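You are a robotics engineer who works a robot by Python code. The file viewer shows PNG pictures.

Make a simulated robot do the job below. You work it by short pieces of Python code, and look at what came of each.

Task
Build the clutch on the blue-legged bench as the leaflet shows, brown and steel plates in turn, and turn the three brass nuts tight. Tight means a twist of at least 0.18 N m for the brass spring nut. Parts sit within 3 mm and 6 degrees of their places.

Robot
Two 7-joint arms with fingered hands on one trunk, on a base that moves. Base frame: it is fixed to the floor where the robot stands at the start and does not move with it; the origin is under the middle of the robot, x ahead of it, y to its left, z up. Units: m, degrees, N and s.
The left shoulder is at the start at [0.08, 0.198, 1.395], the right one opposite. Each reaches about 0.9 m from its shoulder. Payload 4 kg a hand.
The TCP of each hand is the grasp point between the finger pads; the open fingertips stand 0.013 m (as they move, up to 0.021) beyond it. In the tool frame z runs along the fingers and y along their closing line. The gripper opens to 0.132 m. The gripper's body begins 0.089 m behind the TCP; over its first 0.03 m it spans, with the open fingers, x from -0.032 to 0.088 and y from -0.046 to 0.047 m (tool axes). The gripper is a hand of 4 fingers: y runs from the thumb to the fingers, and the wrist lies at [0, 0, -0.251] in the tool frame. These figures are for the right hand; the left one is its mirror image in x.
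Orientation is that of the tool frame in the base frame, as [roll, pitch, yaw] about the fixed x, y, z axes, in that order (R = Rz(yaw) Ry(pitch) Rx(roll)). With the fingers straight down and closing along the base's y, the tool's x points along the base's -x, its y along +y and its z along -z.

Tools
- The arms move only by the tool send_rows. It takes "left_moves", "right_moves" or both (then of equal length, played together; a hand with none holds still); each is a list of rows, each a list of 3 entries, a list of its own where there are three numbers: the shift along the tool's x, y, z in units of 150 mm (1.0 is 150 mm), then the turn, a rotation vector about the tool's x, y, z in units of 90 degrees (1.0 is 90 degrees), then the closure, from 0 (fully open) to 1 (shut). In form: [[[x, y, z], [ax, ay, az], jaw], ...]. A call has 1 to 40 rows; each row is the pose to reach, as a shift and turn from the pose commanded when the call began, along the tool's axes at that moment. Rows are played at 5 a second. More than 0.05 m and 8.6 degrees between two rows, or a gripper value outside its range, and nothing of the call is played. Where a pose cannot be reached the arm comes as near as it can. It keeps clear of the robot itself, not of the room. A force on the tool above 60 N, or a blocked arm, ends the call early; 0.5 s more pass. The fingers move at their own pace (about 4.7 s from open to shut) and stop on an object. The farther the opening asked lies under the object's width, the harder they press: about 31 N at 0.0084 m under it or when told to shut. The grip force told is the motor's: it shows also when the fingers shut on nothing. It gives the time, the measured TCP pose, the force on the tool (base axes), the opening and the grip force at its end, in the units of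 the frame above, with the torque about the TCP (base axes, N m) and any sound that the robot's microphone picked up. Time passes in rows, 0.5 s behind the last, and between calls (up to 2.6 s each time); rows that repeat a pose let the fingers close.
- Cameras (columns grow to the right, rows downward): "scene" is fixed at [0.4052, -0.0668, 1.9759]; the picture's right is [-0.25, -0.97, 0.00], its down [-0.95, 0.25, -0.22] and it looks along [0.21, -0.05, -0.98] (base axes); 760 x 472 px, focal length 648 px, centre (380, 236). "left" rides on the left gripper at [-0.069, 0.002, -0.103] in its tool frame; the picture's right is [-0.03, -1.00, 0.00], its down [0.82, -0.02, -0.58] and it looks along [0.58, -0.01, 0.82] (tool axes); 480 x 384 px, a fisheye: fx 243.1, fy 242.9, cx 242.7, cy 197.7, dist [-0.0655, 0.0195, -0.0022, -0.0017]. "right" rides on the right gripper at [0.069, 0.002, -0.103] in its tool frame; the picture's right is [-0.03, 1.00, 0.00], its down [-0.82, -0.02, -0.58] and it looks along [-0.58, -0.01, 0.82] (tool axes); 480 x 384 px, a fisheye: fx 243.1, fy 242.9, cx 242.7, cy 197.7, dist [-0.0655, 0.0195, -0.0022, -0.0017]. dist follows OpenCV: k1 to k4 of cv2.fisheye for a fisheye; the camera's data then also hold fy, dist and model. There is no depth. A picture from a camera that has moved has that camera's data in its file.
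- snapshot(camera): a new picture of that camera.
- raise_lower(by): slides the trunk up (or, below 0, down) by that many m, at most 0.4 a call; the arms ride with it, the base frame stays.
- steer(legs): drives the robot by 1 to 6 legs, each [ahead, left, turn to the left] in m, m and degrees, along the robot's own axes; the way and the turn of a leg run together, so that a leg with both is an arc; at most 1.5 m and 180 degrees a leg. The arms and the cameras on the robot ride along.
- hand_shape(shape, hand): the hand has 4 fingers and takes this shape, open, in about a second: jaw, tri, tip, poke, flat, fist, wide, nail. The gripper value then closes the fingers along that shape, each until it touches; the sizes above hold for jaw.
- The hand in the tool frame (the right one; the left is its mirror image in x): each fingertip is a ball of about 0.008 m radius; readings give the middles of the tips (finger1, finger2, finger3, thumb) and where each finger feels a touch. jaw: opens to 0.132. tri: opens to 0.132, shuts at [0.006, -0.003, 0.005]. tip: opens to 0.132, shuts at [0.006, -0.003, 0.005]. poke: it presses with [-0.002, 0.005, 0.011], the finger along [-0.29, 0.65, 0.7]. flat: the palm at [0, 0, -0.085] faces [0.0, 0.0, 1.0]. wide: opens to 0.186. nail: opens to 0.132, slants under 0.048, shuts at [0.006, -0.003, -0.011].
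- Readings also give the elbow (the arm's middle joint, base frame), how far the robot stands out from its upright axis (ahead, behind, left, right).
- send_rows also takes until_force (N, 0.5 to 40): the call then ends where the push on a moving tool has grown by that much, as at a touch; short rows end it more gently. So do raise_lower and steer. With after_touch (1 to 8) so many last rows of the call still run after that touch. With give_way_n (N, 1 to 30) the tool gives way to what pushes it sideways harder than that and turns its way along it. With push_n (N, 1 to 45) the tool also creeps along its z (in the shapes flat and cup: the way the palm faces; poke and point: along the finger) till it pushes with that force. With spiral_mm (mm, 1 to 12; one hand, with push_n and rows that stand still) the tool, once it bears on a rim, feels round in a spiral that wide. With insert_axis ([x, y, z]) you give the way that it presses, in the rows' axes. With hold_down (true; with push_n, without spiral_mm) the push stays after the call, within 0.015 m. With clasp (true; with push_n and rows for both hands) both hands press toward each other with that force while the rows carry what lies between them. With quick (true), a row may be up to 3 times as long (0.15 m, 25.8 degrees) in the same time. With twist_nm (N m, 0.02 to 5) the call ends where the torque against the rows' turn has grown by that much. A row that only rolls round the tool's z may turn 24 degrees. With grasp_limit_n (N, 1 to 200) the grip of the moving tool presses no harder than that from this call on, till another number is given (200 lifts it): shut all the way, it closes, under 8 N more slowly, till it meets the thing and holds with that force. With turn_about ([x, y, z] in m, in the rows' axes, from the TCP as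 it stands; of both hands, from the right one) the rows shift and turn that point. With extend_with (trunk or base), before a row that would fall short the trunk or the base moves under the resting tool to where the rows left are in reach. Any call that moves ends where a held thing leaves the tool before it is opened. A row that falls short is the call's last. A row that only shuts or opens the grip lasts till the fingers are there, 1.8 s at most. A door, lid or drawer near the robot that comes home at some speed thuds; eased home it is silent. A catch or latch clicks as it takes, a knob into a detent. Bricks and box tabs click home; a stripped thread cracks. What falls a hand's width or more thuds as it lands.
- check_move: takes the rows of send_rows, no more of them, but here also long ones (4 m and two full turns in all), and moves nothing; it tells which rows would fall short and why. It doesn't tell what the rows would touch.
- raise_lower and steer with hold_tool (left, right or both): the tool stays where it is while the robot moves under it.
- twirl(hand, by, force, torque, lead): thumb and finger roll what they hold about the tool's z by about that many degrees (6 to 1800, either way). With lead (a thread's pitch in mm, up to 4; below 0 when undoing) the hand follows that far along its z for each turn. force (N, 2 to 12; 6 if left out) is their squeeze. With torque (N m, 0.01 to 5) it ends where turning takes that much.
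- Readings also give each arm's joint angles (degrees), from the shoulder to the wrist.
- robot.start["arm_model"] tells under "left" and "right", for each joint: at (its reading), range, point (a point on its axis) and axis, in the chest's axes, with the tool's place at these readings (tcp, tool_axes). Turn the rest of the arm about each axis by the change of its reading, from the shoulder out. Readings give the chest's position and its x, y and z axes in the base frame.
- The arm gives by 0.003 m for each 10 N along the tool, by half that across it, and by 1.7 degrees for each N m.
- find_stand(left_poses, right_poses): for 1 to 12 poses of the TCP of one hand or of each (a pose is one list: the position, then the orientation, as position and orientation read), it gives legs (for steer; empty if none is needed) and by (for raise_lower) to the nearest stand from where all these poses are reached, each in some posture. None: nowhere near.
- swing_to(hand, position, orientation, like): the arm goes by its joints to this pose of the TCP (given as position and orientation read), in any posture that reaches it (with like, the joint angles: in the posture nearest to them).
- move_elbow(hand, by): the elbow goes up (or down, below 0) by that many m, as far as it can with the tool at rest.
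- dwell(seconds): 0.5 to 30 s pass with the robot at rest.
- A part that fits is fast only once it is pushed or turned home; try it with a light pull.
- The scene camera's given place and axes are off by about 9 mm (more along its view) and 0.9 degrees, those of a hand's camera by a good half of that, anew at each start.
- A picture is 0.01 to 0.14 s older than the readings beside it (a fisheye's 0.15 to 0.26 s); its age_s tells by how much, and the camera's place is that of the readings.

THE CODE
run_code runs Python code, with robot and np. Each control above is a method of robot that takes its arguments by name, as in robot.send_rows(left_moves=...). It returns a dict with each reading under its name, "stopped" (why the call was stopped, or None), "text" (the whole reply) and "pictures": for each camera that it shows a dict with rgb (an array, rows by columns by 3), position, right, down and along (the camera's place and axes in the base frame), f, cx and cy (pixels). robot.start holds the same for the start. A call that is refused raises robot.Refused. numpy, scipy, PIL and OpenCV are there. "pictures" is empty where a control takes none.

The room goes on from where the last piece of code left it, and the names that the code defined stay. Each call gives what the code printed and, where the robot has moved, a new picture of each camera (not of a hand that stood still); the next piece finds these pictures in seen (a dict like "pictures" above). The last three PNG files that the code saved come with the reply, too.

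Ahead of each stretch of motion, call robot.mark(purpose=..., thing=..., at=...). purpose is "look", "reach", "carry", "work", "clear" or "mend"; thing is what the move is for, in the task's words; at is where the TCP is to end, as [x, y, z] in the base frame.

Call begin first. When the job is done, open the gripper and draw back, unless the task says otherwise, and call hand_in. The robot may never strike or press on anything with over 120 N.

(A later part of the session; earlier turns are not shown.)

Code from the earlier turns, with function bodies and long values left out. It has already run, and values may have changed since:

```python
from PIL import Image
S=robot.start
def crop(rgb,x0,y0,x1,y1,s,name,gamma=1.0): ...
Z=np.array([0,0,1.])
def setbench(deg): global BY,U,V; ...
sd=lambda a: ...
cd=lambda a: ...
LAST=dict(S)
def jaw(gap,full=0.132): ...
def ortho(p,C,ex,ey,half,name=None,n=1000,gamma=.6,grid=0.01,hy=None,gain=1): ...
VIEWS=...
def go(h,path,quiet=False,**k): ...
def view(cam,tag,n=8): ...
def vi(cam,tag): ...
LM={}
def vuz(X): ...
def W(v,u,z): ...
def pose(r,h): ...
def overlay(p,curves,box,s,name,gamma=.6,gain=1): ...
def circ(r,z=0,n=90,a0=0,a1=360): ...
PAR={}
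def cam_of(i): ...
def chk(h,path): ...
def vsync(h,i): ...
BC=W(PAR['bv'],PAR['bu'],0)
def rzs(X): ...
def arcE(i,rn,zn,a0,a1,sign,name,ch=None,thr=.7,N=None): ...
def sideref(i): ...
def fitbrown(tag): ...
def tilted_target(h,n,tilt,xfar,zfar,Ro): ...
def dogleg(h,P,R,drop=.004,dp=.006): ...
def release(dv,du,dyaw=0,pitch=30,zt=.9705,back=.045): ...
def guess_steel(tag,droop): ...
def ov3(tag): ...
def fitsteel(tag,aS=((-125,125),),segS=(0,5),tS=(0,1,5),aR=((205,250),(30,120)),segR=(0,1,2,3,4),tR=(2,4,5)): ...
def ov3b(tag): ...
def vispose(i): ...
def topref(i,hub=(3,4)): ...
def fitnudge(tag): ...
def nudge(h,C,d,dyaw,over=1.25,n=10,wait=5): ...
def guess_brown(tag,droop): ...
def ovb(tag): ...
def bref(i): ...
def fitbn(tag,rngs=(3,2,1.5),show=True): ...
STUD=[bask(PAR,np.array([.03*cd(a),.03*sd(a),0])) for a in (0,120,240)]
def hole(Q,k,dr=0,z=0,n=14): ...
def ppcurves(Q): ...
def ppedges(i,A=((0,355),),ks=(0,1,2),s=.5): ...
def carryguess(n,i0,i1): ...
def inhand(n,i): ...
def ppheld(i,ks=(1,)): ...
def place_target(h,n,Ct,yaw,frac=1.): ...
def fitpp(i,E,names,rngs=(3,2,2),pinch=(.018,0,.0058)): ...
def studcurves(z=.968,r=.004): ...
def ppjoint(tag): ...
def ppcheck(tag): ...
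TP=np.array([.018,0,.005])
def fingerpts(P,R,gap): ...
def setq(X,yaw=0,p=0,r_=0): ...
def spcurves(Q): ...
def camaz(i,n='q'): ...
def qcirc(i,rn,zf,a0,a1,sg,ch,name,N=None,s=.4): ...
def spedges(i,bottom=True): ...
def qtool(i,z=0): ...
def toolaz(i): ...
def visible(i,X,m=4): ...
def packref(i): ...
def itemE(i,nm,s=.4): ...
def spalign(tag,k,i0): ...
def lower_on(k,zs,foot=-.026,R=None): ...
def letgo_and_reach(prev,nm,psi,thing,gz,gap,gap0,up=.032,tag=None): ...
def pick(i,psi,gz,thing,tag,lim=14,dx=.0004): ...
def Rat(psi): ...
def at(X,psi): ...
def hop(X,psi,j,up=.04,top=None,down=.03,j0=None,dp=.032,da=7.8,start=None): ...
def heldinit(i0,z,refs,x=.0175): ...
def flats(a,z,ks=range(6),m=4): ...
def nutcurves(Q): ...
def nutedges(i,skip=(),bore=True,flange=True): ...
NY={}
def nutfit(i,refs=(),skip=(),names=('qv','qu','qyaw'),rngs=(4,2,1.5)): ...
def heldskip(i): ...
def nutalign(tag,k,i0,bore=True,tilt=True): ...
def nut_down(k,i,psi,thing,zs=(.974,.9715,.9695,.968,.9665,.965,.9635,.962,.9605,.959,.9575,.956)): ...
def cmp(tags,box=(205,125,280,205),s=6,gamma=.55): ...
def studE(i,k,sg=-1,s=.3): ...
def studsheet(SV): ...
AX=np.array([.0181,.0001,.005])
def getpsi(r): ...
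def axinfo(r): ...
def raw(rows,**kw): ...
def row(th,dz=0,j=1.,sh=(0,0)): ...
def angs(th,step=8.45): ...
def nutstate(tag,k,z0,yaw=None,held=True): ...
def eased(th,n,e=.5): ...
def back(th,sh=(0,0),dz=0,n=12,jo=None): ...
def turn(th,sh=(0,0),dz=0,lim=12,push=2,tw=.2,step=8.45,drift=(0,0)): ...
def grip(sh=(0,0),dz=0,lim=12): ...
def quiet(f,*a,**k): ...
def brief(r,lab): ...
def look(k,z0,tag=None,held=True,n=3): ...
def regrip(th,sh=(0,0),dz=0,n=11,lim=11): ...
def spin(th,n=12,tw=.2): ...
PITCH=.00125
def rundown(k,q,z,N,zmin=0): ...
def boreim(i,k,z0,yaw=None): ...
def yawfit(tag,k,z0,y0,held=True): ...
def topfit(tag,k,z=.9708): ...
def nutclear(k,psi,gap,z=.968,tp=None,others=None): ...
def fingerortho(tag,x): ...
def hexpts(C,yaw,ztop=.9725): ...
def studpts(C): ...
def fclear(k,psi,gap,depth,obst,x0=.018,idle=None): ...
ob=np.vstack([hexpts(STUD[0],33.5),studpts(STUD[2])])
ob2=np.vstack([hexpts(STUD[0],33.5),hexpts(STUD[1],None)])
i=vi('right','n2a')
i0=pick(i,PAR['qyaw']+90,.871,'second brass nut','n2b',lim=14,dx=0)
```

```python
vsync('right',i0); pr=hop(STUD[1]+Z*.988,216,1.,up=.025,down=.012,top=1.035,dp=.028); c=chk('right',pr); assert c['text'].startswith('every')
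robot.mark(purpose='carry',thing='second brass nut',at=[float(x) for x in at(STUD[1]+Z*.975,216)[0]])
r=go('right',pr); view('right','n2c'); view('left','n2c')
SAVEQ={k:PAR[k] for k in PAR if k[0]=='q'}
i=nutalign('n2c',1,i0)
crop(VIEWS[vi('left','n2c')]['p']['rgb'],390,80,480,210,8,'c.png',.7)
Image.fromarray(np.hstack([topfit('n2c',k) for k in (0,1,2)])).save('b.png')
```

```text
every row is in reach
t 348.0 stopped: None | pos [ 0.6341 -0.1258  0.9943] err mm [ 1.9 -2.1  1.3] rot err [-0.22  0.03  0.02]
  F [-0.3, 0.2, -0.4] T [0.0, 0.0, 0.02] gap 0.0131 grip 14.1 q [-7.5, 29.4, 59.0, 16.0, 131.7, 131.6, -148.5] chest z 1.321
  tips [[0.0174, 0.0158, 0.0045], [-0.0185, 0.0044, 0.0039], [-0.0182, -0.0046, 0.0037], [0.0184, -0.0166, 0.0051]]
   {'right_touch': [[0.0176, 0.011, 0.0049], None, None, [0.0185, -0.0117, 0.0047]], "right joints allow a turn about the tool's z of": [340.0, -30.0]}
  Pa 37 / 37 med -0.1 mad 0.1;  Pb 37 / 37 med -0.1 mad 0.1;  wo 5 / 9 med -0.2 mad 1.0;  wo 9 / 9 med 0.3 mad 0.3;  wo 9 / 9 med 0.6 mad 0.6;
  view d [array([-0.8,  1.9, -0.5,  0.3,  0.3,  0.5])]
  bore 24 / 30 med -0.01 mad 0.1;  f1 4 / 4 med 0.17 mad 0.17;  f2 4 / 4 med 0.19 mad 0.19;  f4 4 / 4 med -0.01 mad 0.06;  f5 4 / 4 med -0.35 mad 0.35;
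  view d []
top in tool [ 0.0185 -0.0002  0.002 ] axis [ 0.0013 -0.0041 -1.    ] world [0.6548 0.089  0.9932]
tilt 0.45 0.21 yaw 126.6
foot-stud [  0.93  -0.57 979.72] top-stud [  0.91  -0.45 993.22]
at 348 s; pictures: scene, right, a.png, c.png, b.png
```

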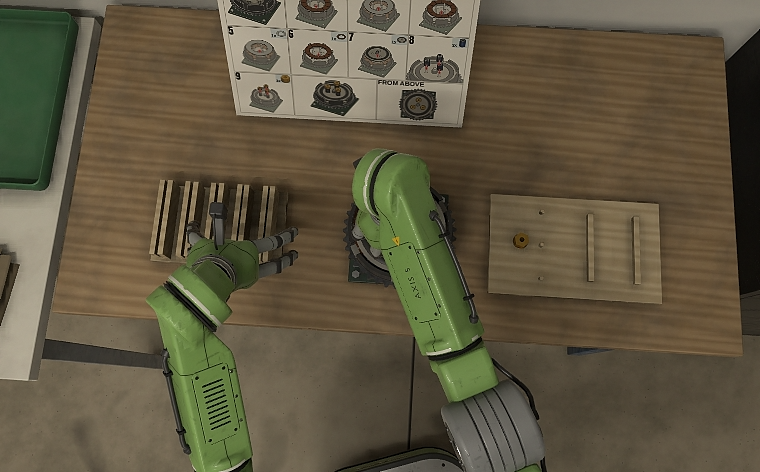

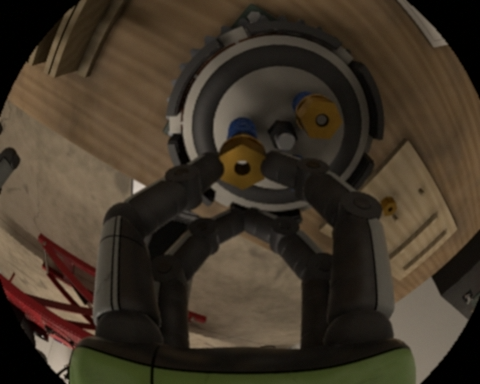

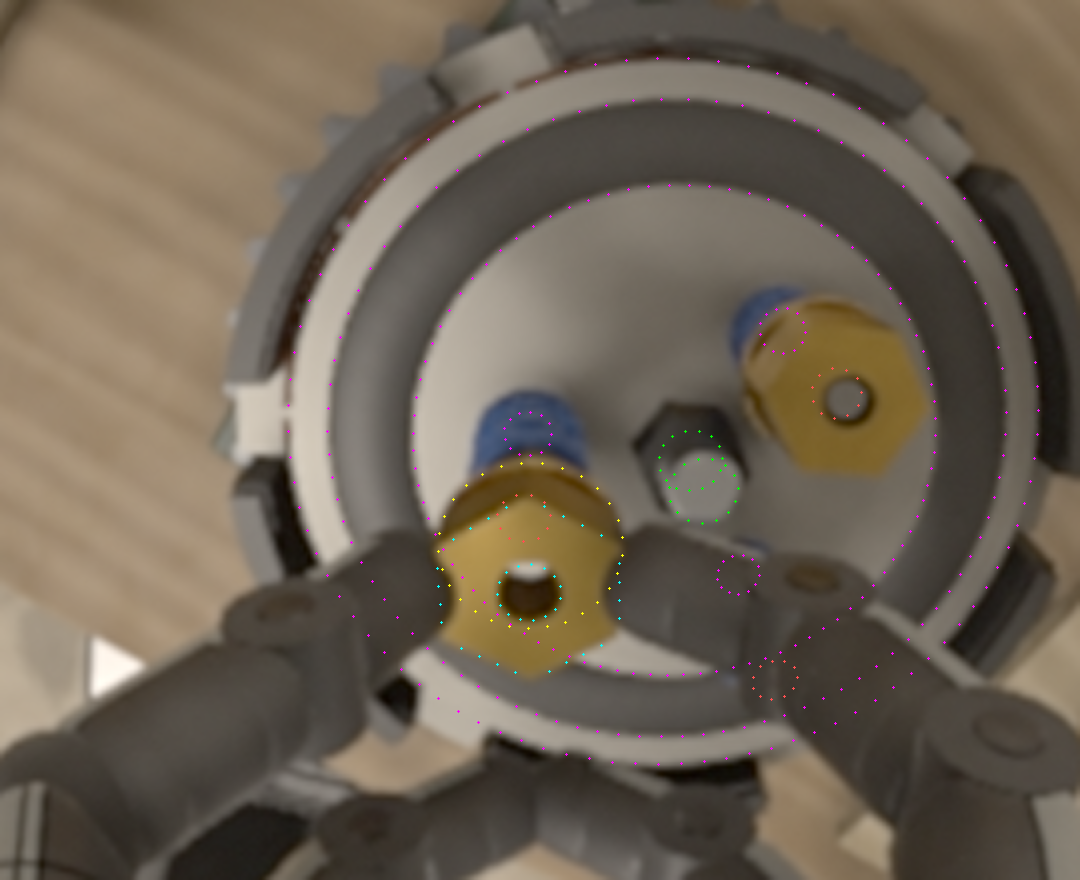

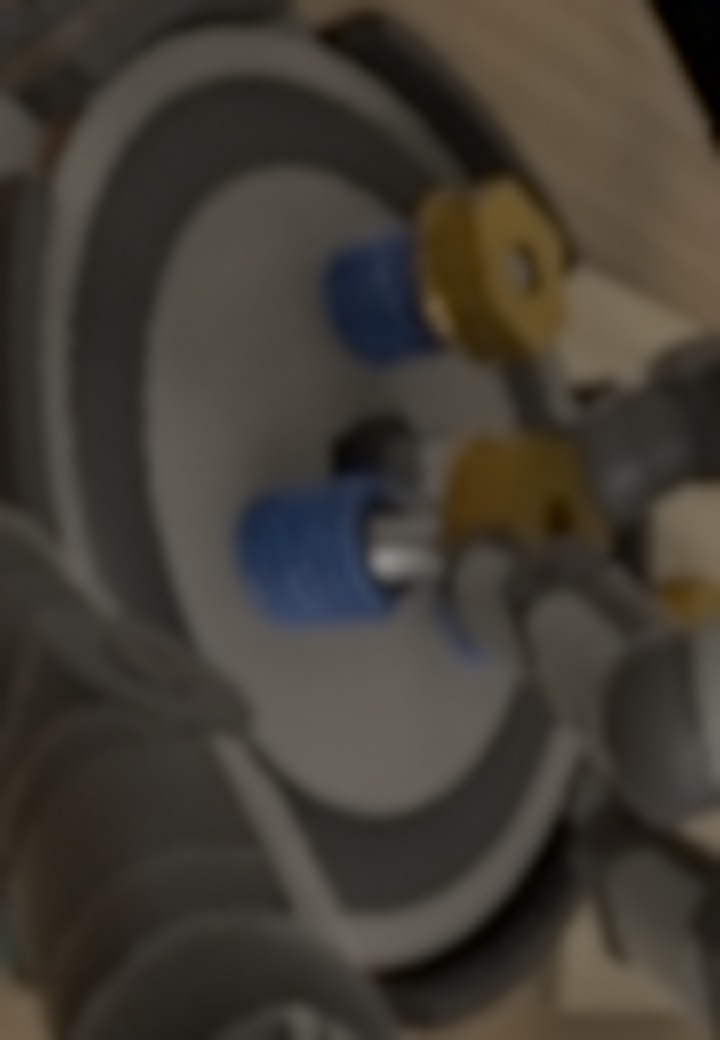

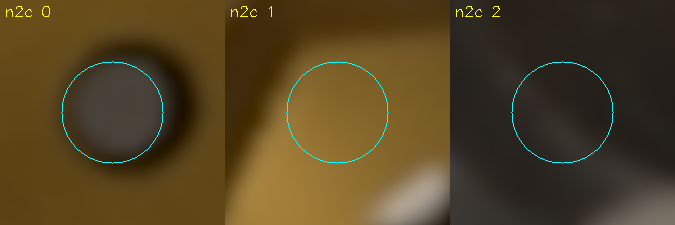

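```python
STUD[1]=STUD[1]+V*.0002-U*.0003
r=nut_down(1,i,216,'second brass nut',zs=(.976,.973,.9705,.9685,.967,.9655,.964,.9625,.961))
view('right','n2d'); view('left','n2d'); i1=i; i=nutalign('n2d',1,i1,bore=False)
crop(VIEWS[vi('left','n2d')]['p']['rgb'],390,80,480,210,8,'c.png',.7)
```

```text
t 350.1 stopped: stopped in row 8 (right hand): the force on the tool changed by as much as was asked; the commanded pose now lies on the row's line, as far along as the tool got | pos [ 0.6336 -0.1244  0.9785] err mm [ 1.7 -0.   2. ] rot err [0.03 0.22 0.32]
  F [-0.7, -0.1, -0.5] T [-0.05, 0.01, 0.0] gap 0.0131 grip 13.8 q [-7.5, 28.3, 57.5, 17.5, 133.3, 129.6, -147.5] chest z 1.321
  tips [[0.0174, 0.0158, 0.0045], [-0.0185, 0.0044, 0.0039], [-0.0182, -0.0046, 0.0037], [0.0184, -0.0166, 0.0051]]
   {'right_touch': [[0.0179, 0.0111, 0.005], None, None, [0.0173, -0.0119, 0.005]], "right joints allow a turn about the tool's z of": [340.0, -30.0], 'stopped in row 8 (right hand)': "the force on the tool changed by as much as was asked; the commanded pose now lies on the row's line, as far along as the tool got"}
  Pa 35 / 35 med -0.1 mad 0.11;  Pb 36 / 36 med -0.1 mad 0.1;  wo 6 / 9 med 0.95 mad 1.2;  wo 9 / 9 med 0.2 mad 0.21;  wo 9 / 9 med 0.49 mad 0.49;
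  view d [array([-0.2,  2. , -0.1,  0.5,  0.4,  0.4])]
  f1 4 / 4 med 0.0 mad 0.02;  f2 4 / 4 med 0.18 mad 0.18;  f4 4 / 4 med -0.02 mad 0.09;  f5 4 / 4 med 0.07 mad 0.07;
  view d []
top in tool [ 0.0186 -0.0004  0.002 ] axis [-0.0057  0.0046 -1.    ] world [0.6536 0.0894 0.9771]
tilt -0.32 -0.27 yaw 126.0
foot-stud [ -0.51   0.3  963.59] top-stud [ -0.52   0.2  977.09]
at 350 s; pictures: scene, right, a.png, c.png
```

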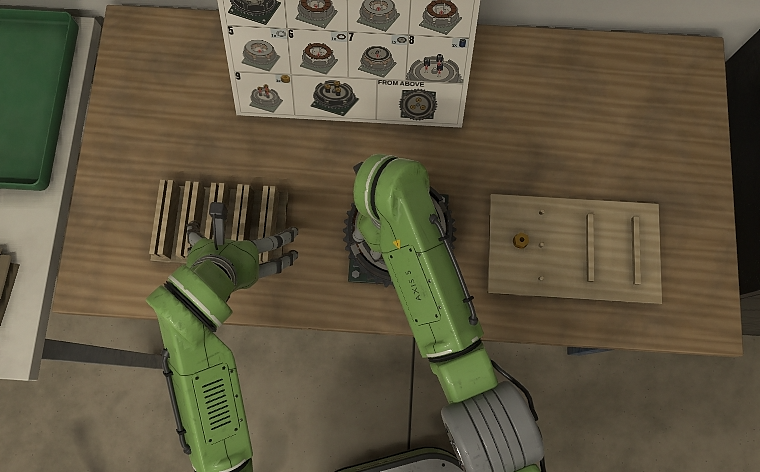

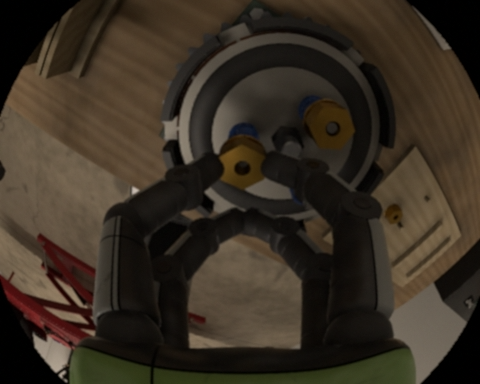

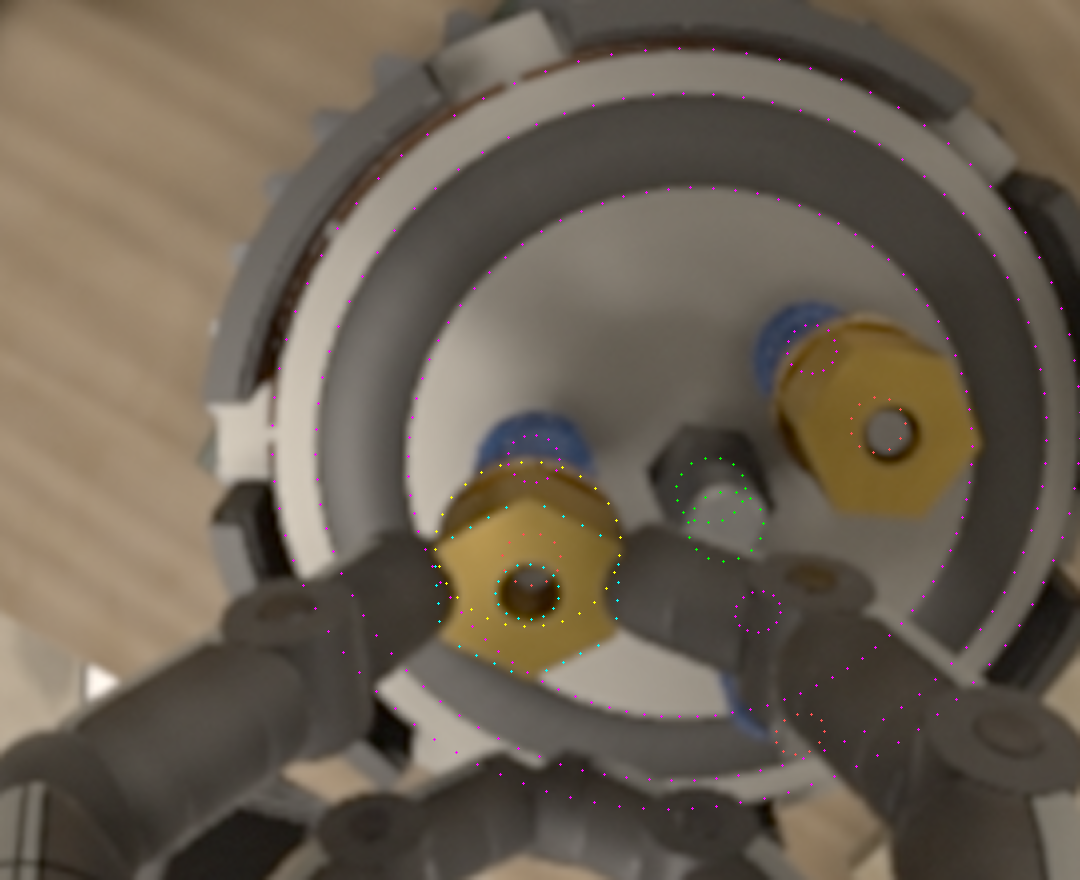

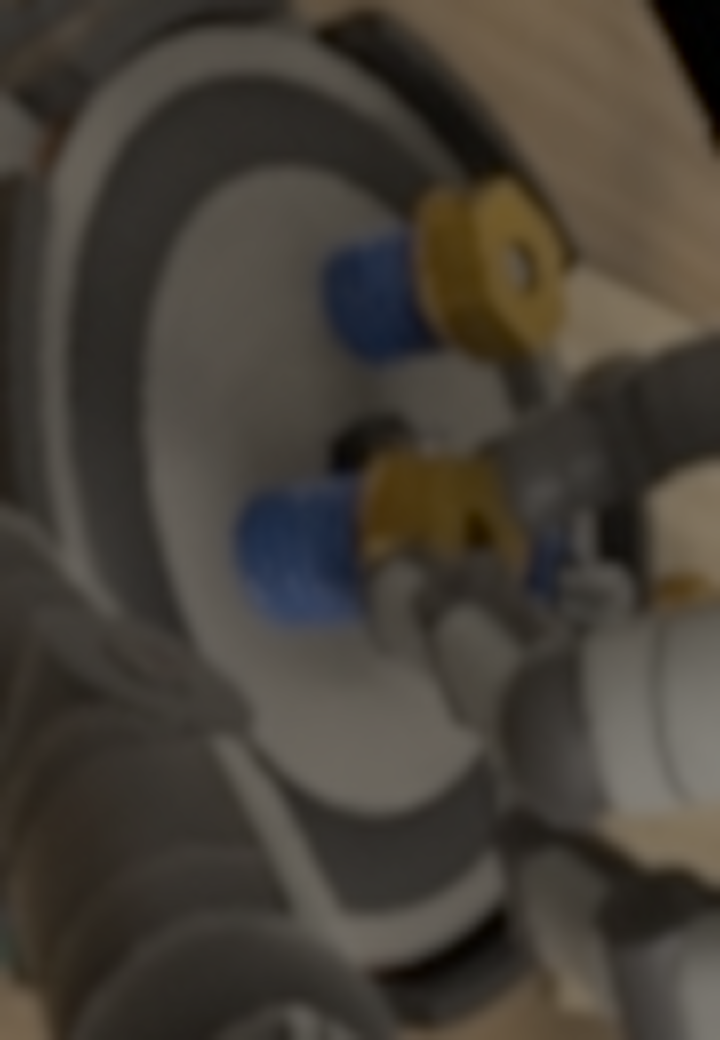

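```python
vsync('right',i)
robot.mark(purpose='work',thing='second brass nut',at=[float(x) for x in at(STUD[1]+Z*.9695,120)[0]])
r=quiet(raw,[row(t) for t in angs(180)],push_n=3,twist_nm=.2); brief(r,'start'); print(r['right_joint angles'])
q,z=look(1,.977,'n2e',n=6)
Image.fromarray(np.hstack([boreim(vi('right',t),k,z_,y) for t,k,z_,y in (('n2d',1,.977,None),('n1m',0,.9725,36),('n1o',0,.9725,33),('n2e',1,.977,None))])).save('b.png')
```

```text
start t 354.9 axis [-14.9  25.8 973.1] psi 36.3 Ftool [ 0.2  3.6 -3. ] Tz 0.0 Tax 0.064 grip 13.5 touch [[0.0184, 0.0107, 0.0043], [0.0176, -0.0118, 0.0037]]  {"right joints allow a turn about the tool's z of": [150.0, -210.0]}
[-8.1, 47.4, 17.7, 43.1, 127.0, 138.9, 26.6]
    nut in tool [19.5  0.3 -0.6] world [  0.7   0.9 978. ] yaw 5.3
at 355 s; pictures: scene, right, a.png, b.png
```

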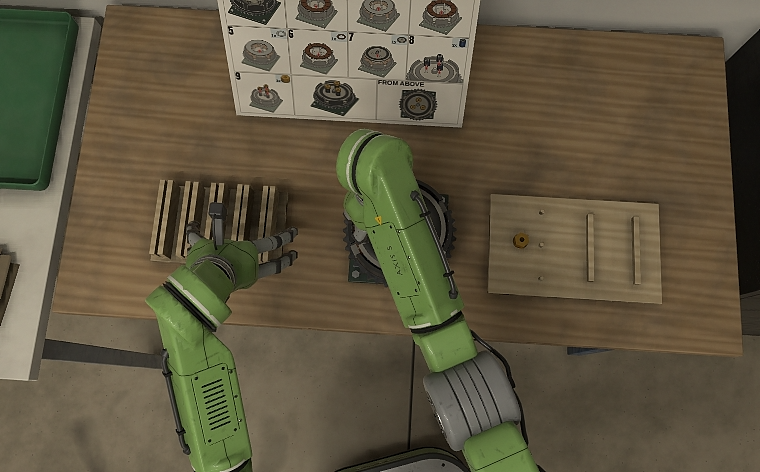

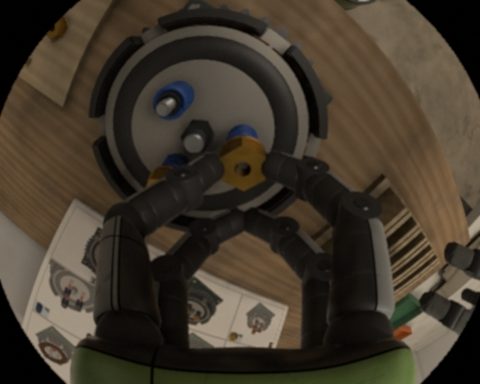

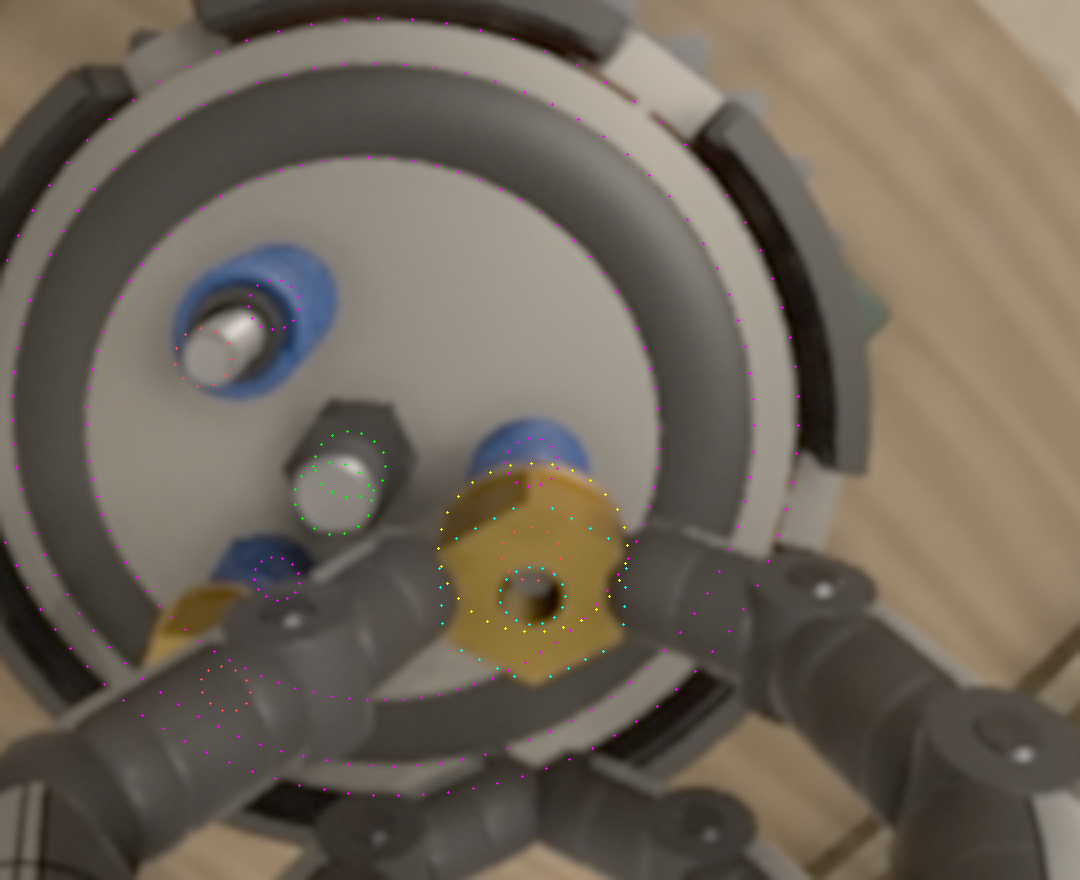

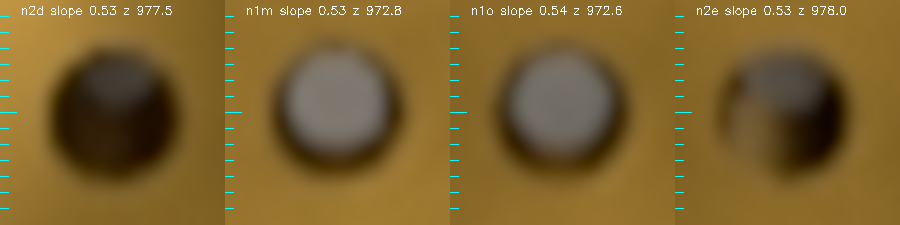

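```python
JO=jaw(.031)
def regrip(th,sh=(0,0),dz=0,n=11,lim=11,lift=.004):
    T=eased(th,n); bump=np.minimum(1,np.minimum(np.arange(1,n+1),np.arange(n-1,-1,-1))/2)
    rows=[row(0,0,JO)]+[row(-t,dz*min(1,3*(m+1)/n)-lift*b,JO,np.array(sh)*min(1,2*t/th)) for m,(t,b) in enumerate(zip(T,bump))]+[row(-th,dz,1.,sh)]
    r=quiet(raw,rows,quick=True,grasp_limit_n=lim); brief(r,'grip'); return r
def brief(r,lab):
    P,R=pose(r,'right'); X=P+R@AX; F=np.array(r['right_ft_force']); T=np.array(r['right_ft_torque'])
    ex={k:v for k,v in r.items() if k not in S and k not in('right_touch','left_touch','pictures','text','stopped','left_mean force') and 'allow' not in k and not k.startswith('stopped')}
    print(lab,'t',r['time_s'],'axis',(vuz(X-BC)*1e3).round(1),'psi',round(getpsi(r),1),'Ftool',(R.T@F).round(1),'Tz',T[2],'Tax',round((T+np.cross(P-X,F))[2],3),'grip',r['right_gripper_force'],'touch',[np.round(np.array(t)*1e3,1).tolist() if t else '-' for t in (r.get('right_touch') or [])],r['stopped'] or '',ex or '')
def state(r):
    P,R=pose(r,'right'); F=np.array(r['right_ft_force']); return (P+R@AX)[2],R.T@F,(np.array(r['right_ft_torque'])+np.cross(-R@AX,F))[2]
def rundown(k,N,th=180,dz0=0,lift=.004,nb=11,nt=12):
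    tags=[]
    for c in range(N):
        za,F,_=state(LAST); want=RUN['top']-.0034; dz=dz0 if c==0 and dz0 else .3*((za+RUN.get('zg',za+PITCH*th/360)-PITCH*th/360)/2-want)
        r=regrip(th,F[:2]*.00022,dz,nb,lift=lift); RUN['zg']=state(r)[0]
        if r['stopped'] or np.abs(r['right_ft_force']).max()>7 or sum(t is not None for t in r.get('right_touch') or [])!=2: break
        r=spin(th,nt); RUN['top']-=PITCH*th/360; RUN['deg']+=th; q,z=look(k,RUN['top']); tags.append(VIEWS[-1]['tag'])
        if r['stopped'] or np.abs(r['right_ft_force']).max()>7 or state(r)[2]>.12 or abs((PAR['qyaw']-getpsi(r)-90+30)%60-30)>9: break
    print(RUN)
    if tags: Image.fromarray(np.hstack([boreim(vi('right',t),k,RUN['top']) for t in tags[-6:]])).save('b.png')
RUN=dict(top=.9770,deg=180)
rundown(1,3,dz0=-.0018)
```

```text
grip t 360.1 axis [-13.9  26.9 972.3] psi -144.0 Ftool [-0.  -0.2  0.1] Tz 0.0 Tax -0.004 grip 11.2 touch [[18.4, 12.4, 4.9], '-', '-', [17.8, -10.8, 4.5]]  
turn t 362.9 axis [-13.8  25.8 970.9] psi 36.1 Ftool [ 2.9 -2.   0.2] Tz 0.05 Tax 0.013 grip 11.1 touch [[17.9, 11.7, 4.7], '-', '-', [18.6, -11.0, 5.3]]  
    nut in tool [18.8  0.7  0.1] world [  0.9   0.9 977.2] yaw 5.8
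grip t 368.2 axis [-13.3  23.8 972.6] psi -143.9 Ftool [0.1 0.  0.4] Tz 0.01 Tax 0.011 grip 10.7 touch [[18.4, 10.5, 3.6], '-', '-', [18.8, -12.1, 3.4]]  
turn t 371.0 axis [-13.4  26.7 972.5] psi 36.0 Ftool [-3.   0.6  0.2] Tz 0.0 Tax 0.011 grip 10.9 touch [[18.3, 11.2, 4.3], '-', '-', [17.5, -12.1, 4.5]]  
    nut in tool [19.9  0.2  1.2] world [  0.6   1.1 976.1] yaw 7.4
grip t 375.9 axis [-15.8  25.1 973.3] psi -143.8 Ftool [-0.5 -0.3  0.4] Tz 0.02 Tax 0.015 grip 11.5 touch [[17.7, 11.7, 5.1], '-', '-', [19.1, -10.7, 4.9]]  
turn t 378.7 axis [-14.   27.4 972.4] psi 36.0 Ftool [-1.8 -3.1 -1. ] Tz 0.09 Tax 0.034 grip 10.5 touch [[16.9, 12.1, 5.4], '-', '-', [18.9, -11.3, 5.0]]  
    nut in tool [20.3  0.7  0.8] world [  0.6   0.8 975.9] yaw 7.8
{'top': 0.975125, 'deg': 720, 'zg': np.float64(0.9732734424394136)}
at 379 s; pictures: scene, a.png, b.png
```

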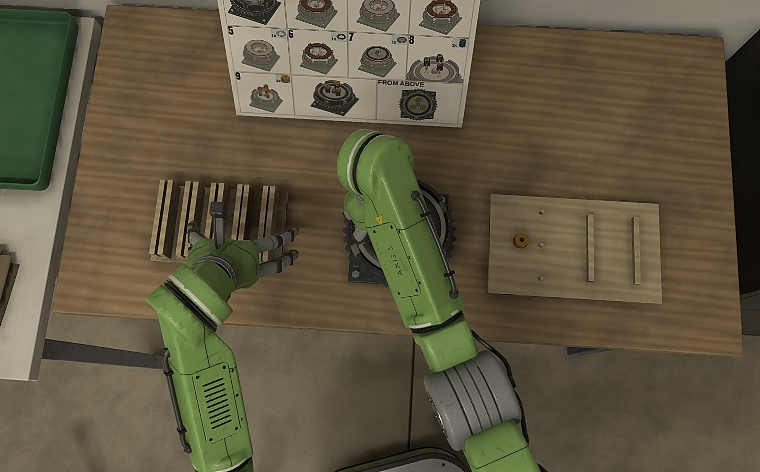

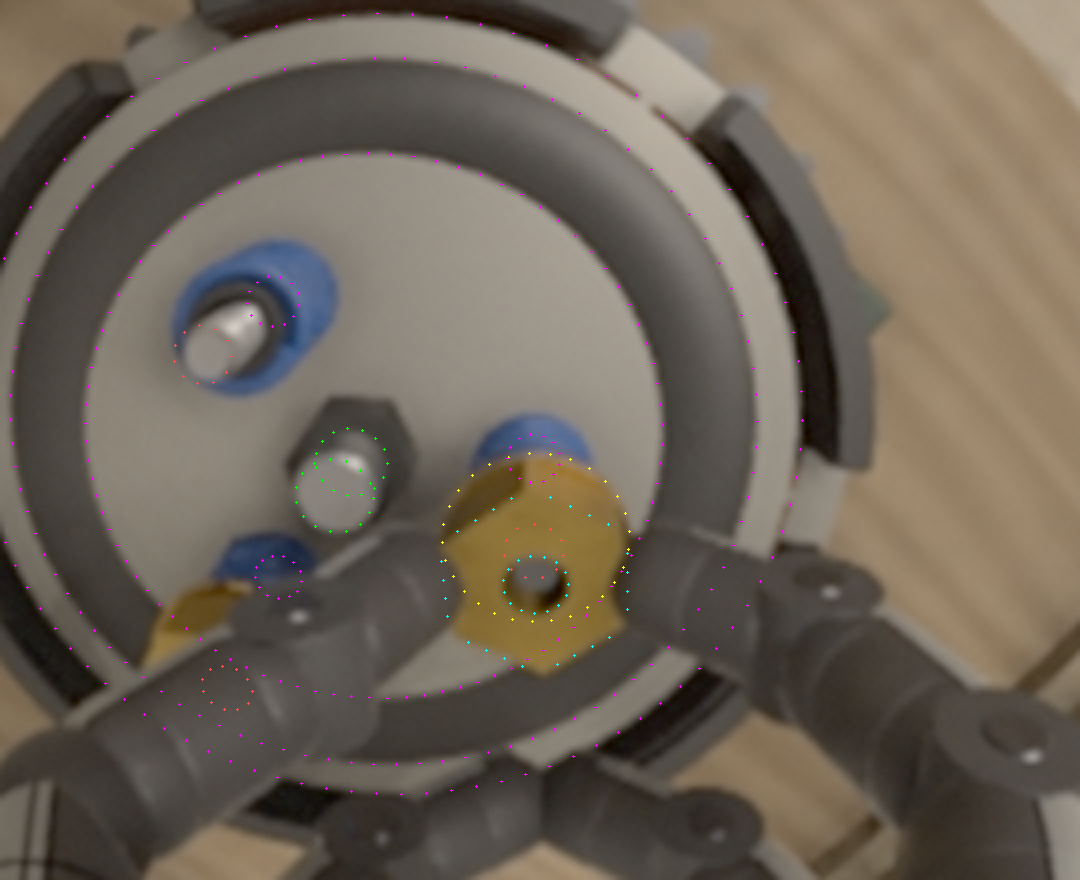

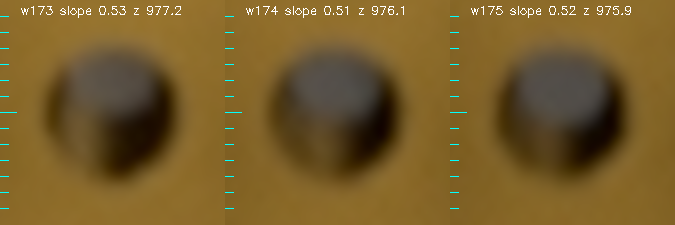

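```python
rundown(1,4)
```

```text
grip t 384.0 axis [-13.2  25.3 971.2] psi -143.7 Ftool [-0.5  0.6 -0.1] Tz 0.01 Tax 0.02 grip 10.9 touch [[18.0, 9.8, 4.9], '-', '-', [19.6, -13.0, 5.0]]  
turn t 386.8 axis [-14.1  26.  970.7] psi 35.9 Ftool [1.1 3.1 0.3] Tz -0.04 Tax 0.016 grip 11.1 touch [[17.7, 11.1, 4.4], '-', '-', [19.4, -12.6, 5.1]]  
    nut in tool [19.5  0.1  0.8] world [  0.7   1.  975.2] yaw 8.4
grip t 392.1 axis [-13.6  25.3 969.7] psi -143.6 Ftool [ 0.9  0.1 -0.6] Tz 0.03 Tax 0.032 grip 10.8 touch [[18.3, 11.7, 4.7], '-', '-', [18.8, -11.4, 4.7]]  
turn t 394.9 axis [-13.7  26.8 969.2] psi 36.0 Ftool [2.5 0.8 0.5] Tz 0.05 Tax 0.064 grip 11.3 touch [[18.0, 12.2, 4.8], '-', '-', [19.0, -11.0, 4.8]]  
    nut in tool [19.7  1.   0.6] world [  0.3   1.  974.6] yaw 8.8
grip t 399.9 axis [-15.8  26.4 971.6] psi -143.7 Ftool [-1.  -0.7 -0.7] Tz 0.05 Tax 0.038 grip 11.2 touch [[18.4, 12.1, 5.7], '-', '-', [19.1, -10.8, 4.9]]  
turn t 402.8 axis [-14.8  25.6 970.7] psi 35.8 Ftool [-2.4  1.  -0.8] Tz -0.01 Tax 0.008 grip 11.1 touch [[17.6, 11.4, 5.0], '-', '-', [18.3, -11.4, 4.8]]  
    nut in tool [19.2  0.7  1.8] world [ -0.1   0.2 973.6] yaw 9.4
grip t 407.8 axis [-13.9  25.  971. ] psi -143.8 Ftool [-0.3  0.9 -0.3] Tz 0.02 Tax 0.035 grip 10.8 touch [[18.0, 12.1, 4.8], '-', '-', [19.7, -12.1, 3.2]]  
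turn t 410.6 axis [-13.9  27.7 970.2] psi 36.0 Ftool [-1.8 -0.3  0.1] Tz 0.04 Tax 0.035 grip 11.3 touch [[17.6, 11.3, 5.4], '-', '-', [19.6, -12.5, 5.0]]  
    nut in tool [19.7  0.3  0.6] world [  0.6   0.9 973.3] yaw 9.5
{'top': 0.9726250000000001, 'deg': 1440, 'zg': np.float64(0.9710051306782992)}
at 411 s; pictures: scene, a.png, b.png
```

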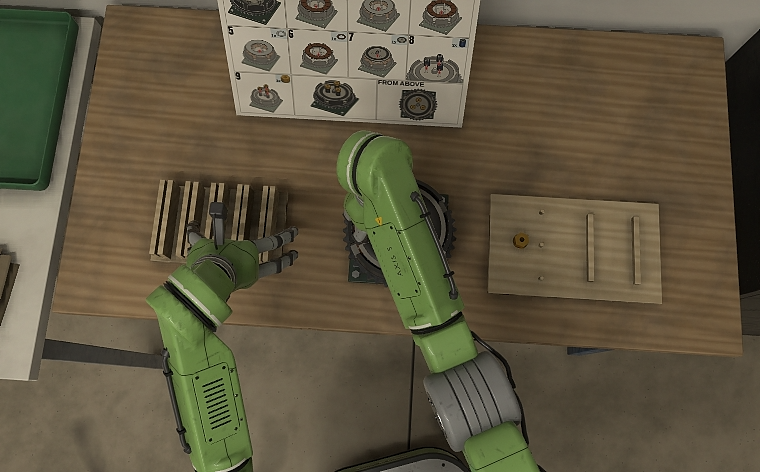

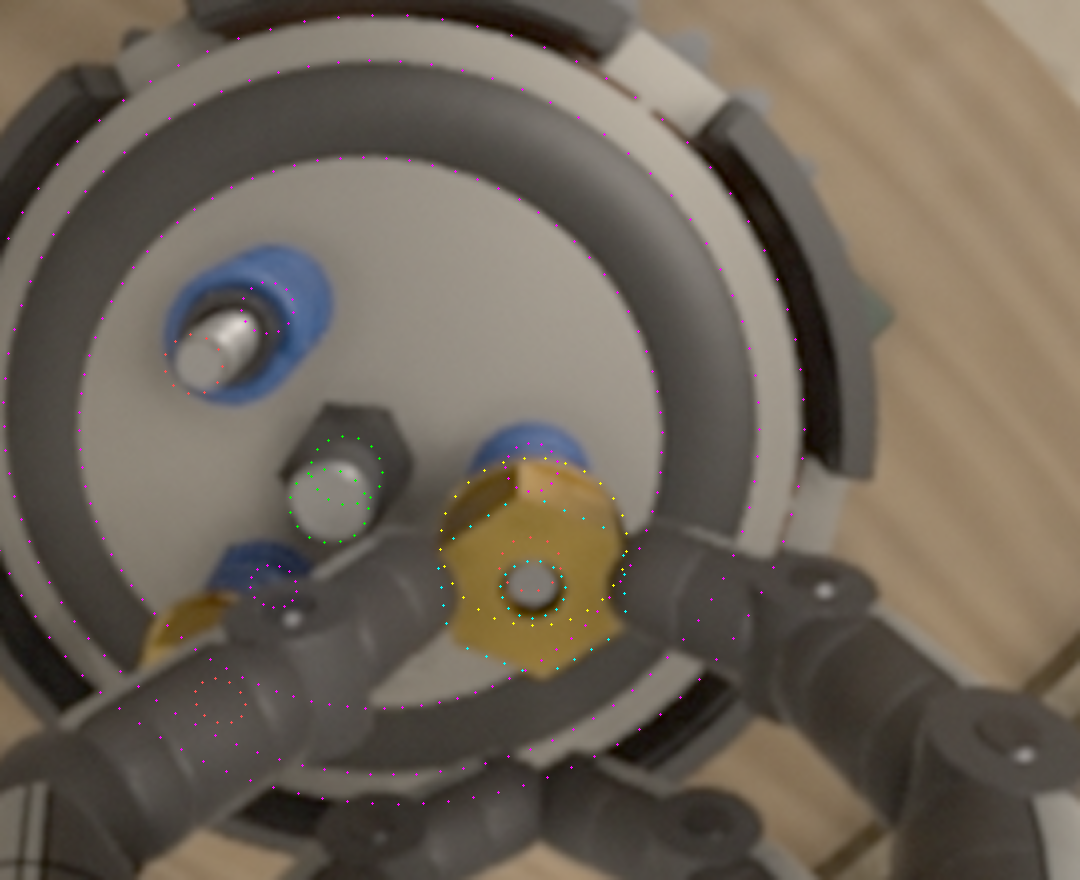

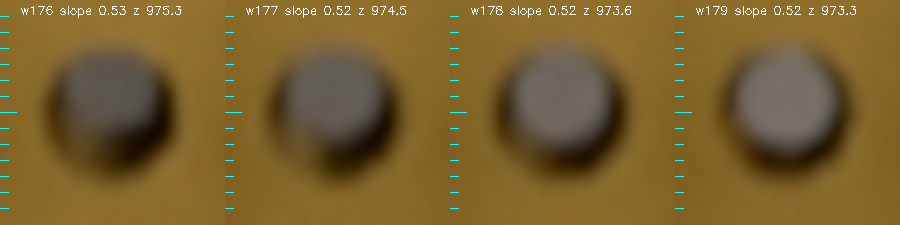

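```python
za,F,_=state(LAST)
r=regrip(123.5,F[:2]*.00022,.0009,9,lim=24)
assert not r['stopped'] and np.abs(r['right_ft_force']).max()<7
TH=[6,12,18,24,29,33]+list(33+2.5*np.arange(1,35))
r=quiet(raw,[row(t,PITCH*t/360) for t in TH],twist_nm=.28); brief(r,'tight')
q,z=look(1,.9725,'n2t',n=8)
Image.fromarray(np.hstack([boreim(vi('right',t),k,z_,y) for t,k,z_,y in (('n1o',0,.9725,33),('n2t',1,.9725,(getpsi(r)+100)%60))])).save('b.png')
```

```text
grip t 415.3 axis [-14.9  26.6 967.4] psi 159.6 Ftool [ 0.8 -0.1  0.3] Tz -0.04 Tax -0.042 grip 23.9 touch [[17.9, 11.1, 4.8], '-', '-', [18.4, -11.4, 3.6]]  
tight t 425.0 axis [-13.3  27.4 968.3] psi 42.3 Ftool [1.6 0.9 0.3] Tz 0.3 Tax 0.317 grip 23.8 touch [[18.6, 11.9, 5.2], '-', '-', [18.7, -11.4, 4.7]]  
    nut in tool [19.7  0.5 -0.1] world [ -0.3   0.3 972.5] yaw 21.5
at 425 s; pictures: scene, right, a.png, b.png
```

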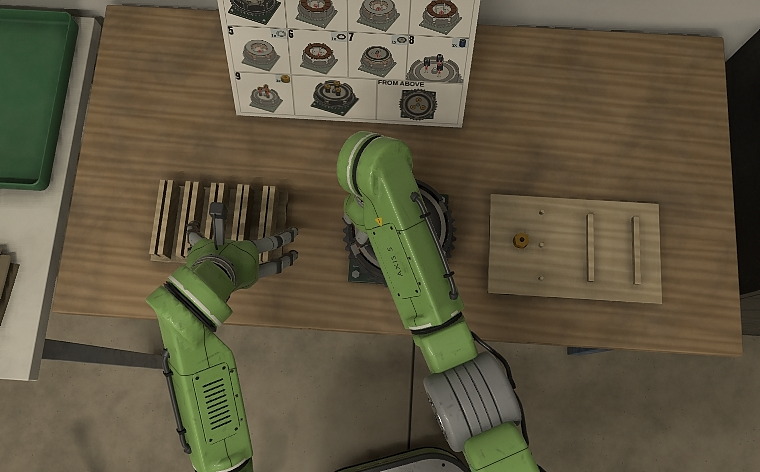

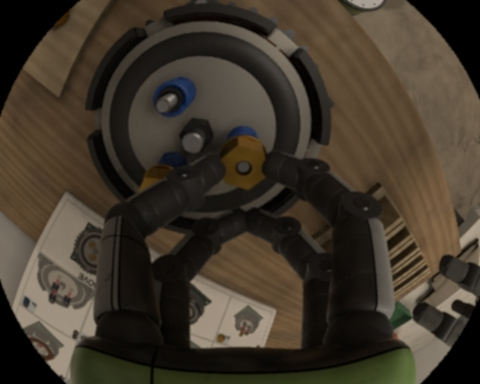

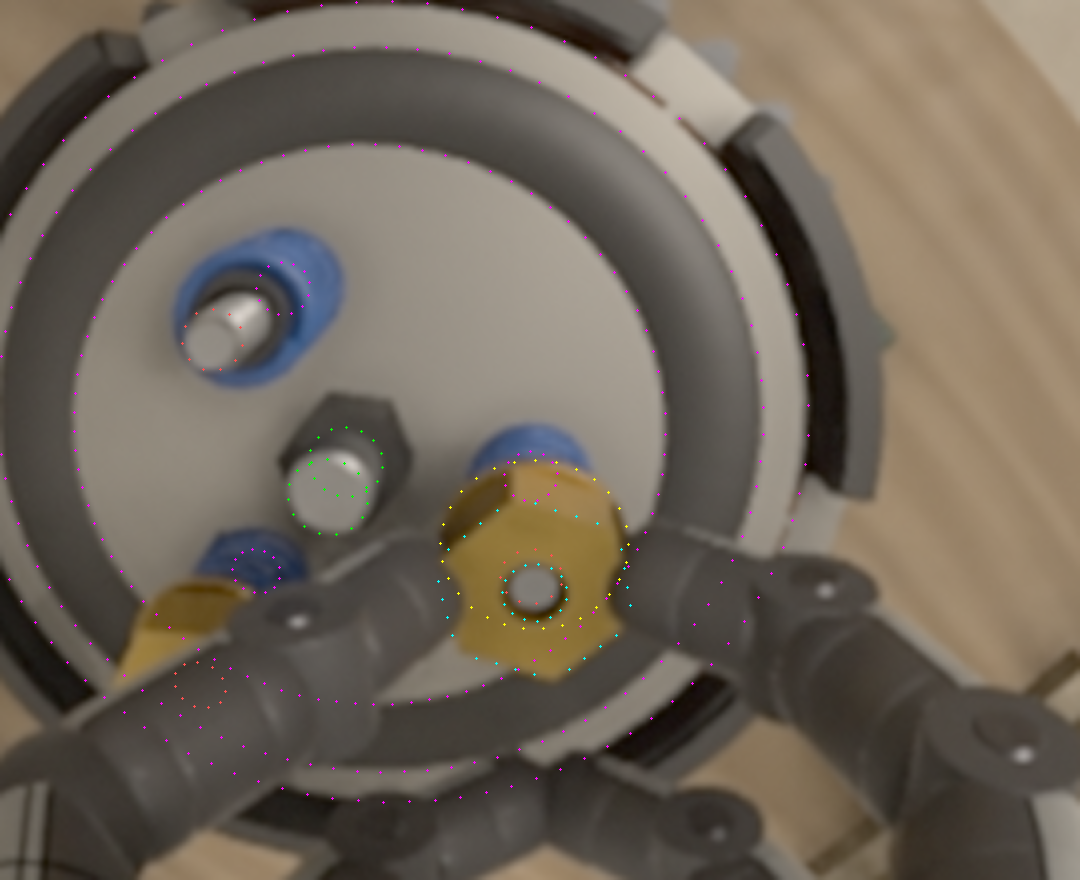

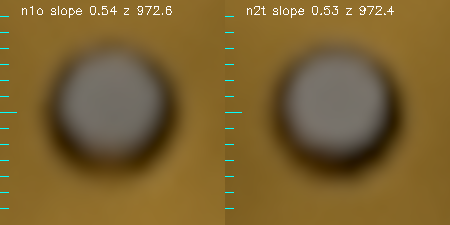

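```python
ob2=np.vstack([hexpts(STUD[0],33.5),hexpts(STUD[1],21.5)])
for psi in list(range(-36,30,6))+list(range(96,160,6)): print(psi,[float(fclear(2,psi,g,d,ob2,-.018,idle=il)) for g,d,il in((.020,.004,0),(.029,.0035,None),(.032,.0035,None),(.032,0,None),(.032,-.004,None))])
i=vi('right','n2b'); sv={k:PAR[k] for k in PAR if k[0]=='q'}; setq(LM['nutM'],NY['nutM'])
overlay(cam_of(i),nutcurves(PAR)+[np.vstack([W(v_,-.1866,0)+circ(.0035,.8715,12) for v_ in (.61,.67,.73)])],(200,20,470,240),4,'a.png',.6,1.3); PAR.update(sv)
pegs_=np.vstack([W(v_,-.1866,0)+circ(.0035,z_,16) for v_ in (.61,.67,.73) for z_ in (.8715,.868,.864)])
shift=STUD[2]+Z*.9725-np.r_[LM['nutM'][:2],.8741]
for psi in (-49,11,71,131,191): print('pick',psi,[float(fclear(2,psi,g,.003,pegs_+shift,-.018,idle=il)) for g,il in((.034,None),(.031,None),(.02,0))])
```

```text
-36 [4.4, -4.7, -5.6, -3.5, -1.0]
-30 [7.8, -0.9, -1.9, 0.3, 2.7]
-24 [7.6, 3.1, 2.2, 4.2, 6.5]
-18 [5.7, 3.3, 2.5, 4.4, 6.8]
-12 [4.4, 1.7, 0.6, 2.9, 5.6]
-6 [4.1, 1.2, 0.1, 2.6, 5.3]
0 [4.3, 1.4, 0.4, 2.8, 5.6]
6 [4.8, 1.9, 0.9, 3.3, 6.0]
12 [5.5, 2.7, 1.7, 4.0, 6.7]
18 [6.5, 3.8, 2.8, 5.0, 7.7]
24 [7.9, 5.6, 4.8, 6.7, 9.0]
96 [7.7, 5.5, 4.8, 6.5, 8.7]
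102 [6.0, 3.4, 2.5, 4.6, 7.2]
108 [5.2, 2.3, 1.3, 3.7, 6.4]
114 [4.6, 1.8, 0.7, 3.1, 5.9]
120 [4.4, 1.5, 0.4, 2.9, 5.6]
126 [4.4, 1.5, 0.4, 2.9, 5.7]
132 [4.6, 1.8, 0.7, 3.1, 5.9]
138 [5.6, 3.1, 2.2, 4.2, 6.7]
144 [7.3, 5.3, 4.6, 6.2, 8.0]
150 [9.6, 2.4, 1.2, 2.4, 3.8]
156 [7.6, -1.9, -3.1, -1.9, -0.4]
pick -49 [11.1, 11.2, 12.0]
pick 11 [2.1, 2.7, 5.1]
pick 71 [7.1, 5.6, -7.3]
pick 131 [1.2, 1.4, 7.6]
pick 191 [2.1, 2.7, 5.1]
at 425 s; pictures: a.png
```

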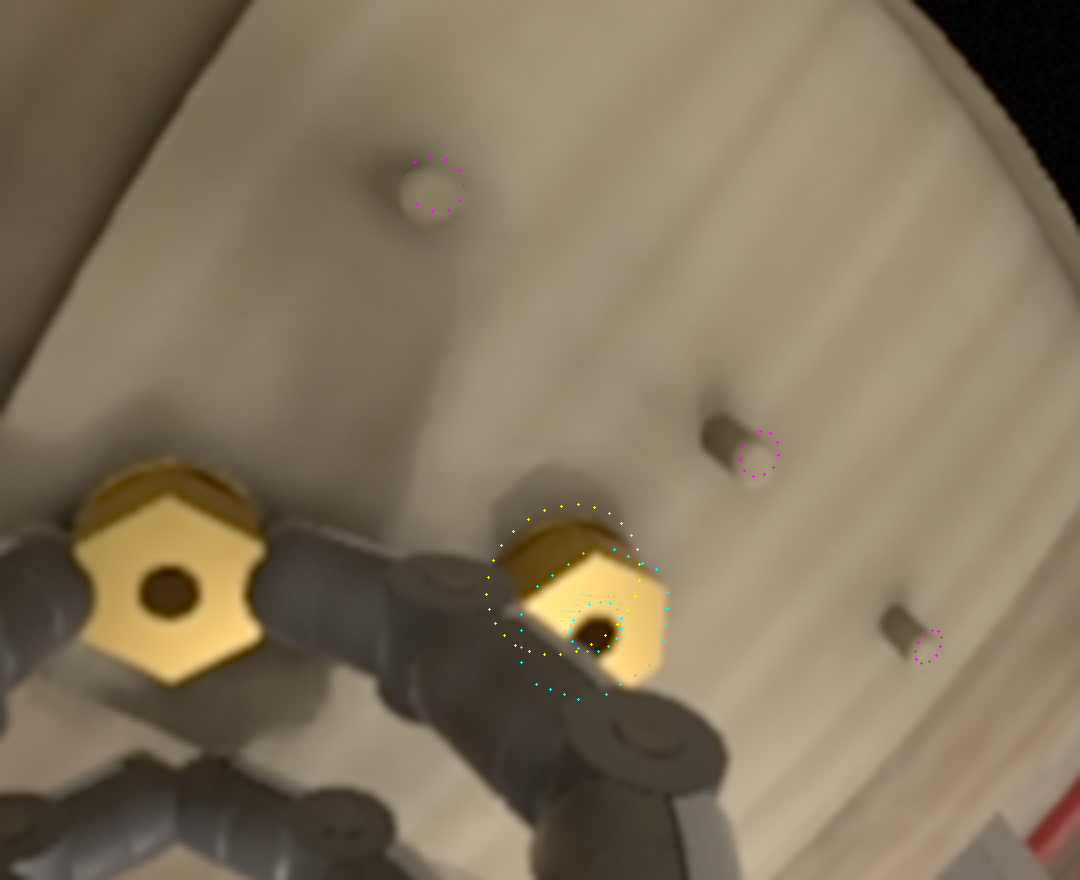

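```python
TP[:]=[-.018,0,.005]; AX[:]=[-.018,0,.005]
i=letgo_and_reach('second brass nut','nutM',-49,'third brass nut',.871,.033,.031,tag='n3a')
setq(LM['nutM'],NY['nutM']); nutfit(i); overlay(cam_of(i),nutcurves(PAR),(110,60,380,280),4,'a.png',.6,1.3)
```

```text
every row is in reach
0.031 None
t 430.9 stopped: None | pos [ 0.5854 -0.336   0.9012] err mm [-2.9  1.   0.2] rot err [-0.22  0.01 -0.58]
  F [0.1, 0.7, -0.7] T [-0.02, -0.02, -0.04] gap 0.0325 grip 0.1 q [15.4, 31.3, 9.0, 71.4, 122.2, 144.8, 84.4] chest z 1.3262
  tips [[0.0183, 0.0248, 0.0051], [-0.0181, 0.0236, 0.004], [-0.0173, -0.0235, 0.0057], [0.0176, -0.0233, 0.0053]]
   {"right joints allow a turn about the tool's z of": [90.0, -280.0]}
  bore 30 / 30 med 0.01 mad 0.07;
  view d []
  bore 30 / 30 med 0.0 mad 0.1;  f0 4 / 4 med -0.3 mad 0.3;  f1 4 / 4 med -0.06 mad 0.06;  f2 4 / 4 med -0.01 mad 0.05;  f3 4 / 4 med 0.05 mad 0.1;  f4 4 / 4 med 0.0 mad 0.05;  f5 4 / 4 med 0.0 mad 0.0;  flange 10 / 10 med -0.51 mad 0.66;
  view d []
top in tool [-0.0191  0.004   0.0285] axis [-0.0059  0.0008 -1.    ] world [ 0.6767 -0.1489  0.8741]
yaw 41.324064028278336
at 431 s; pictures: scene, right, a.png
```

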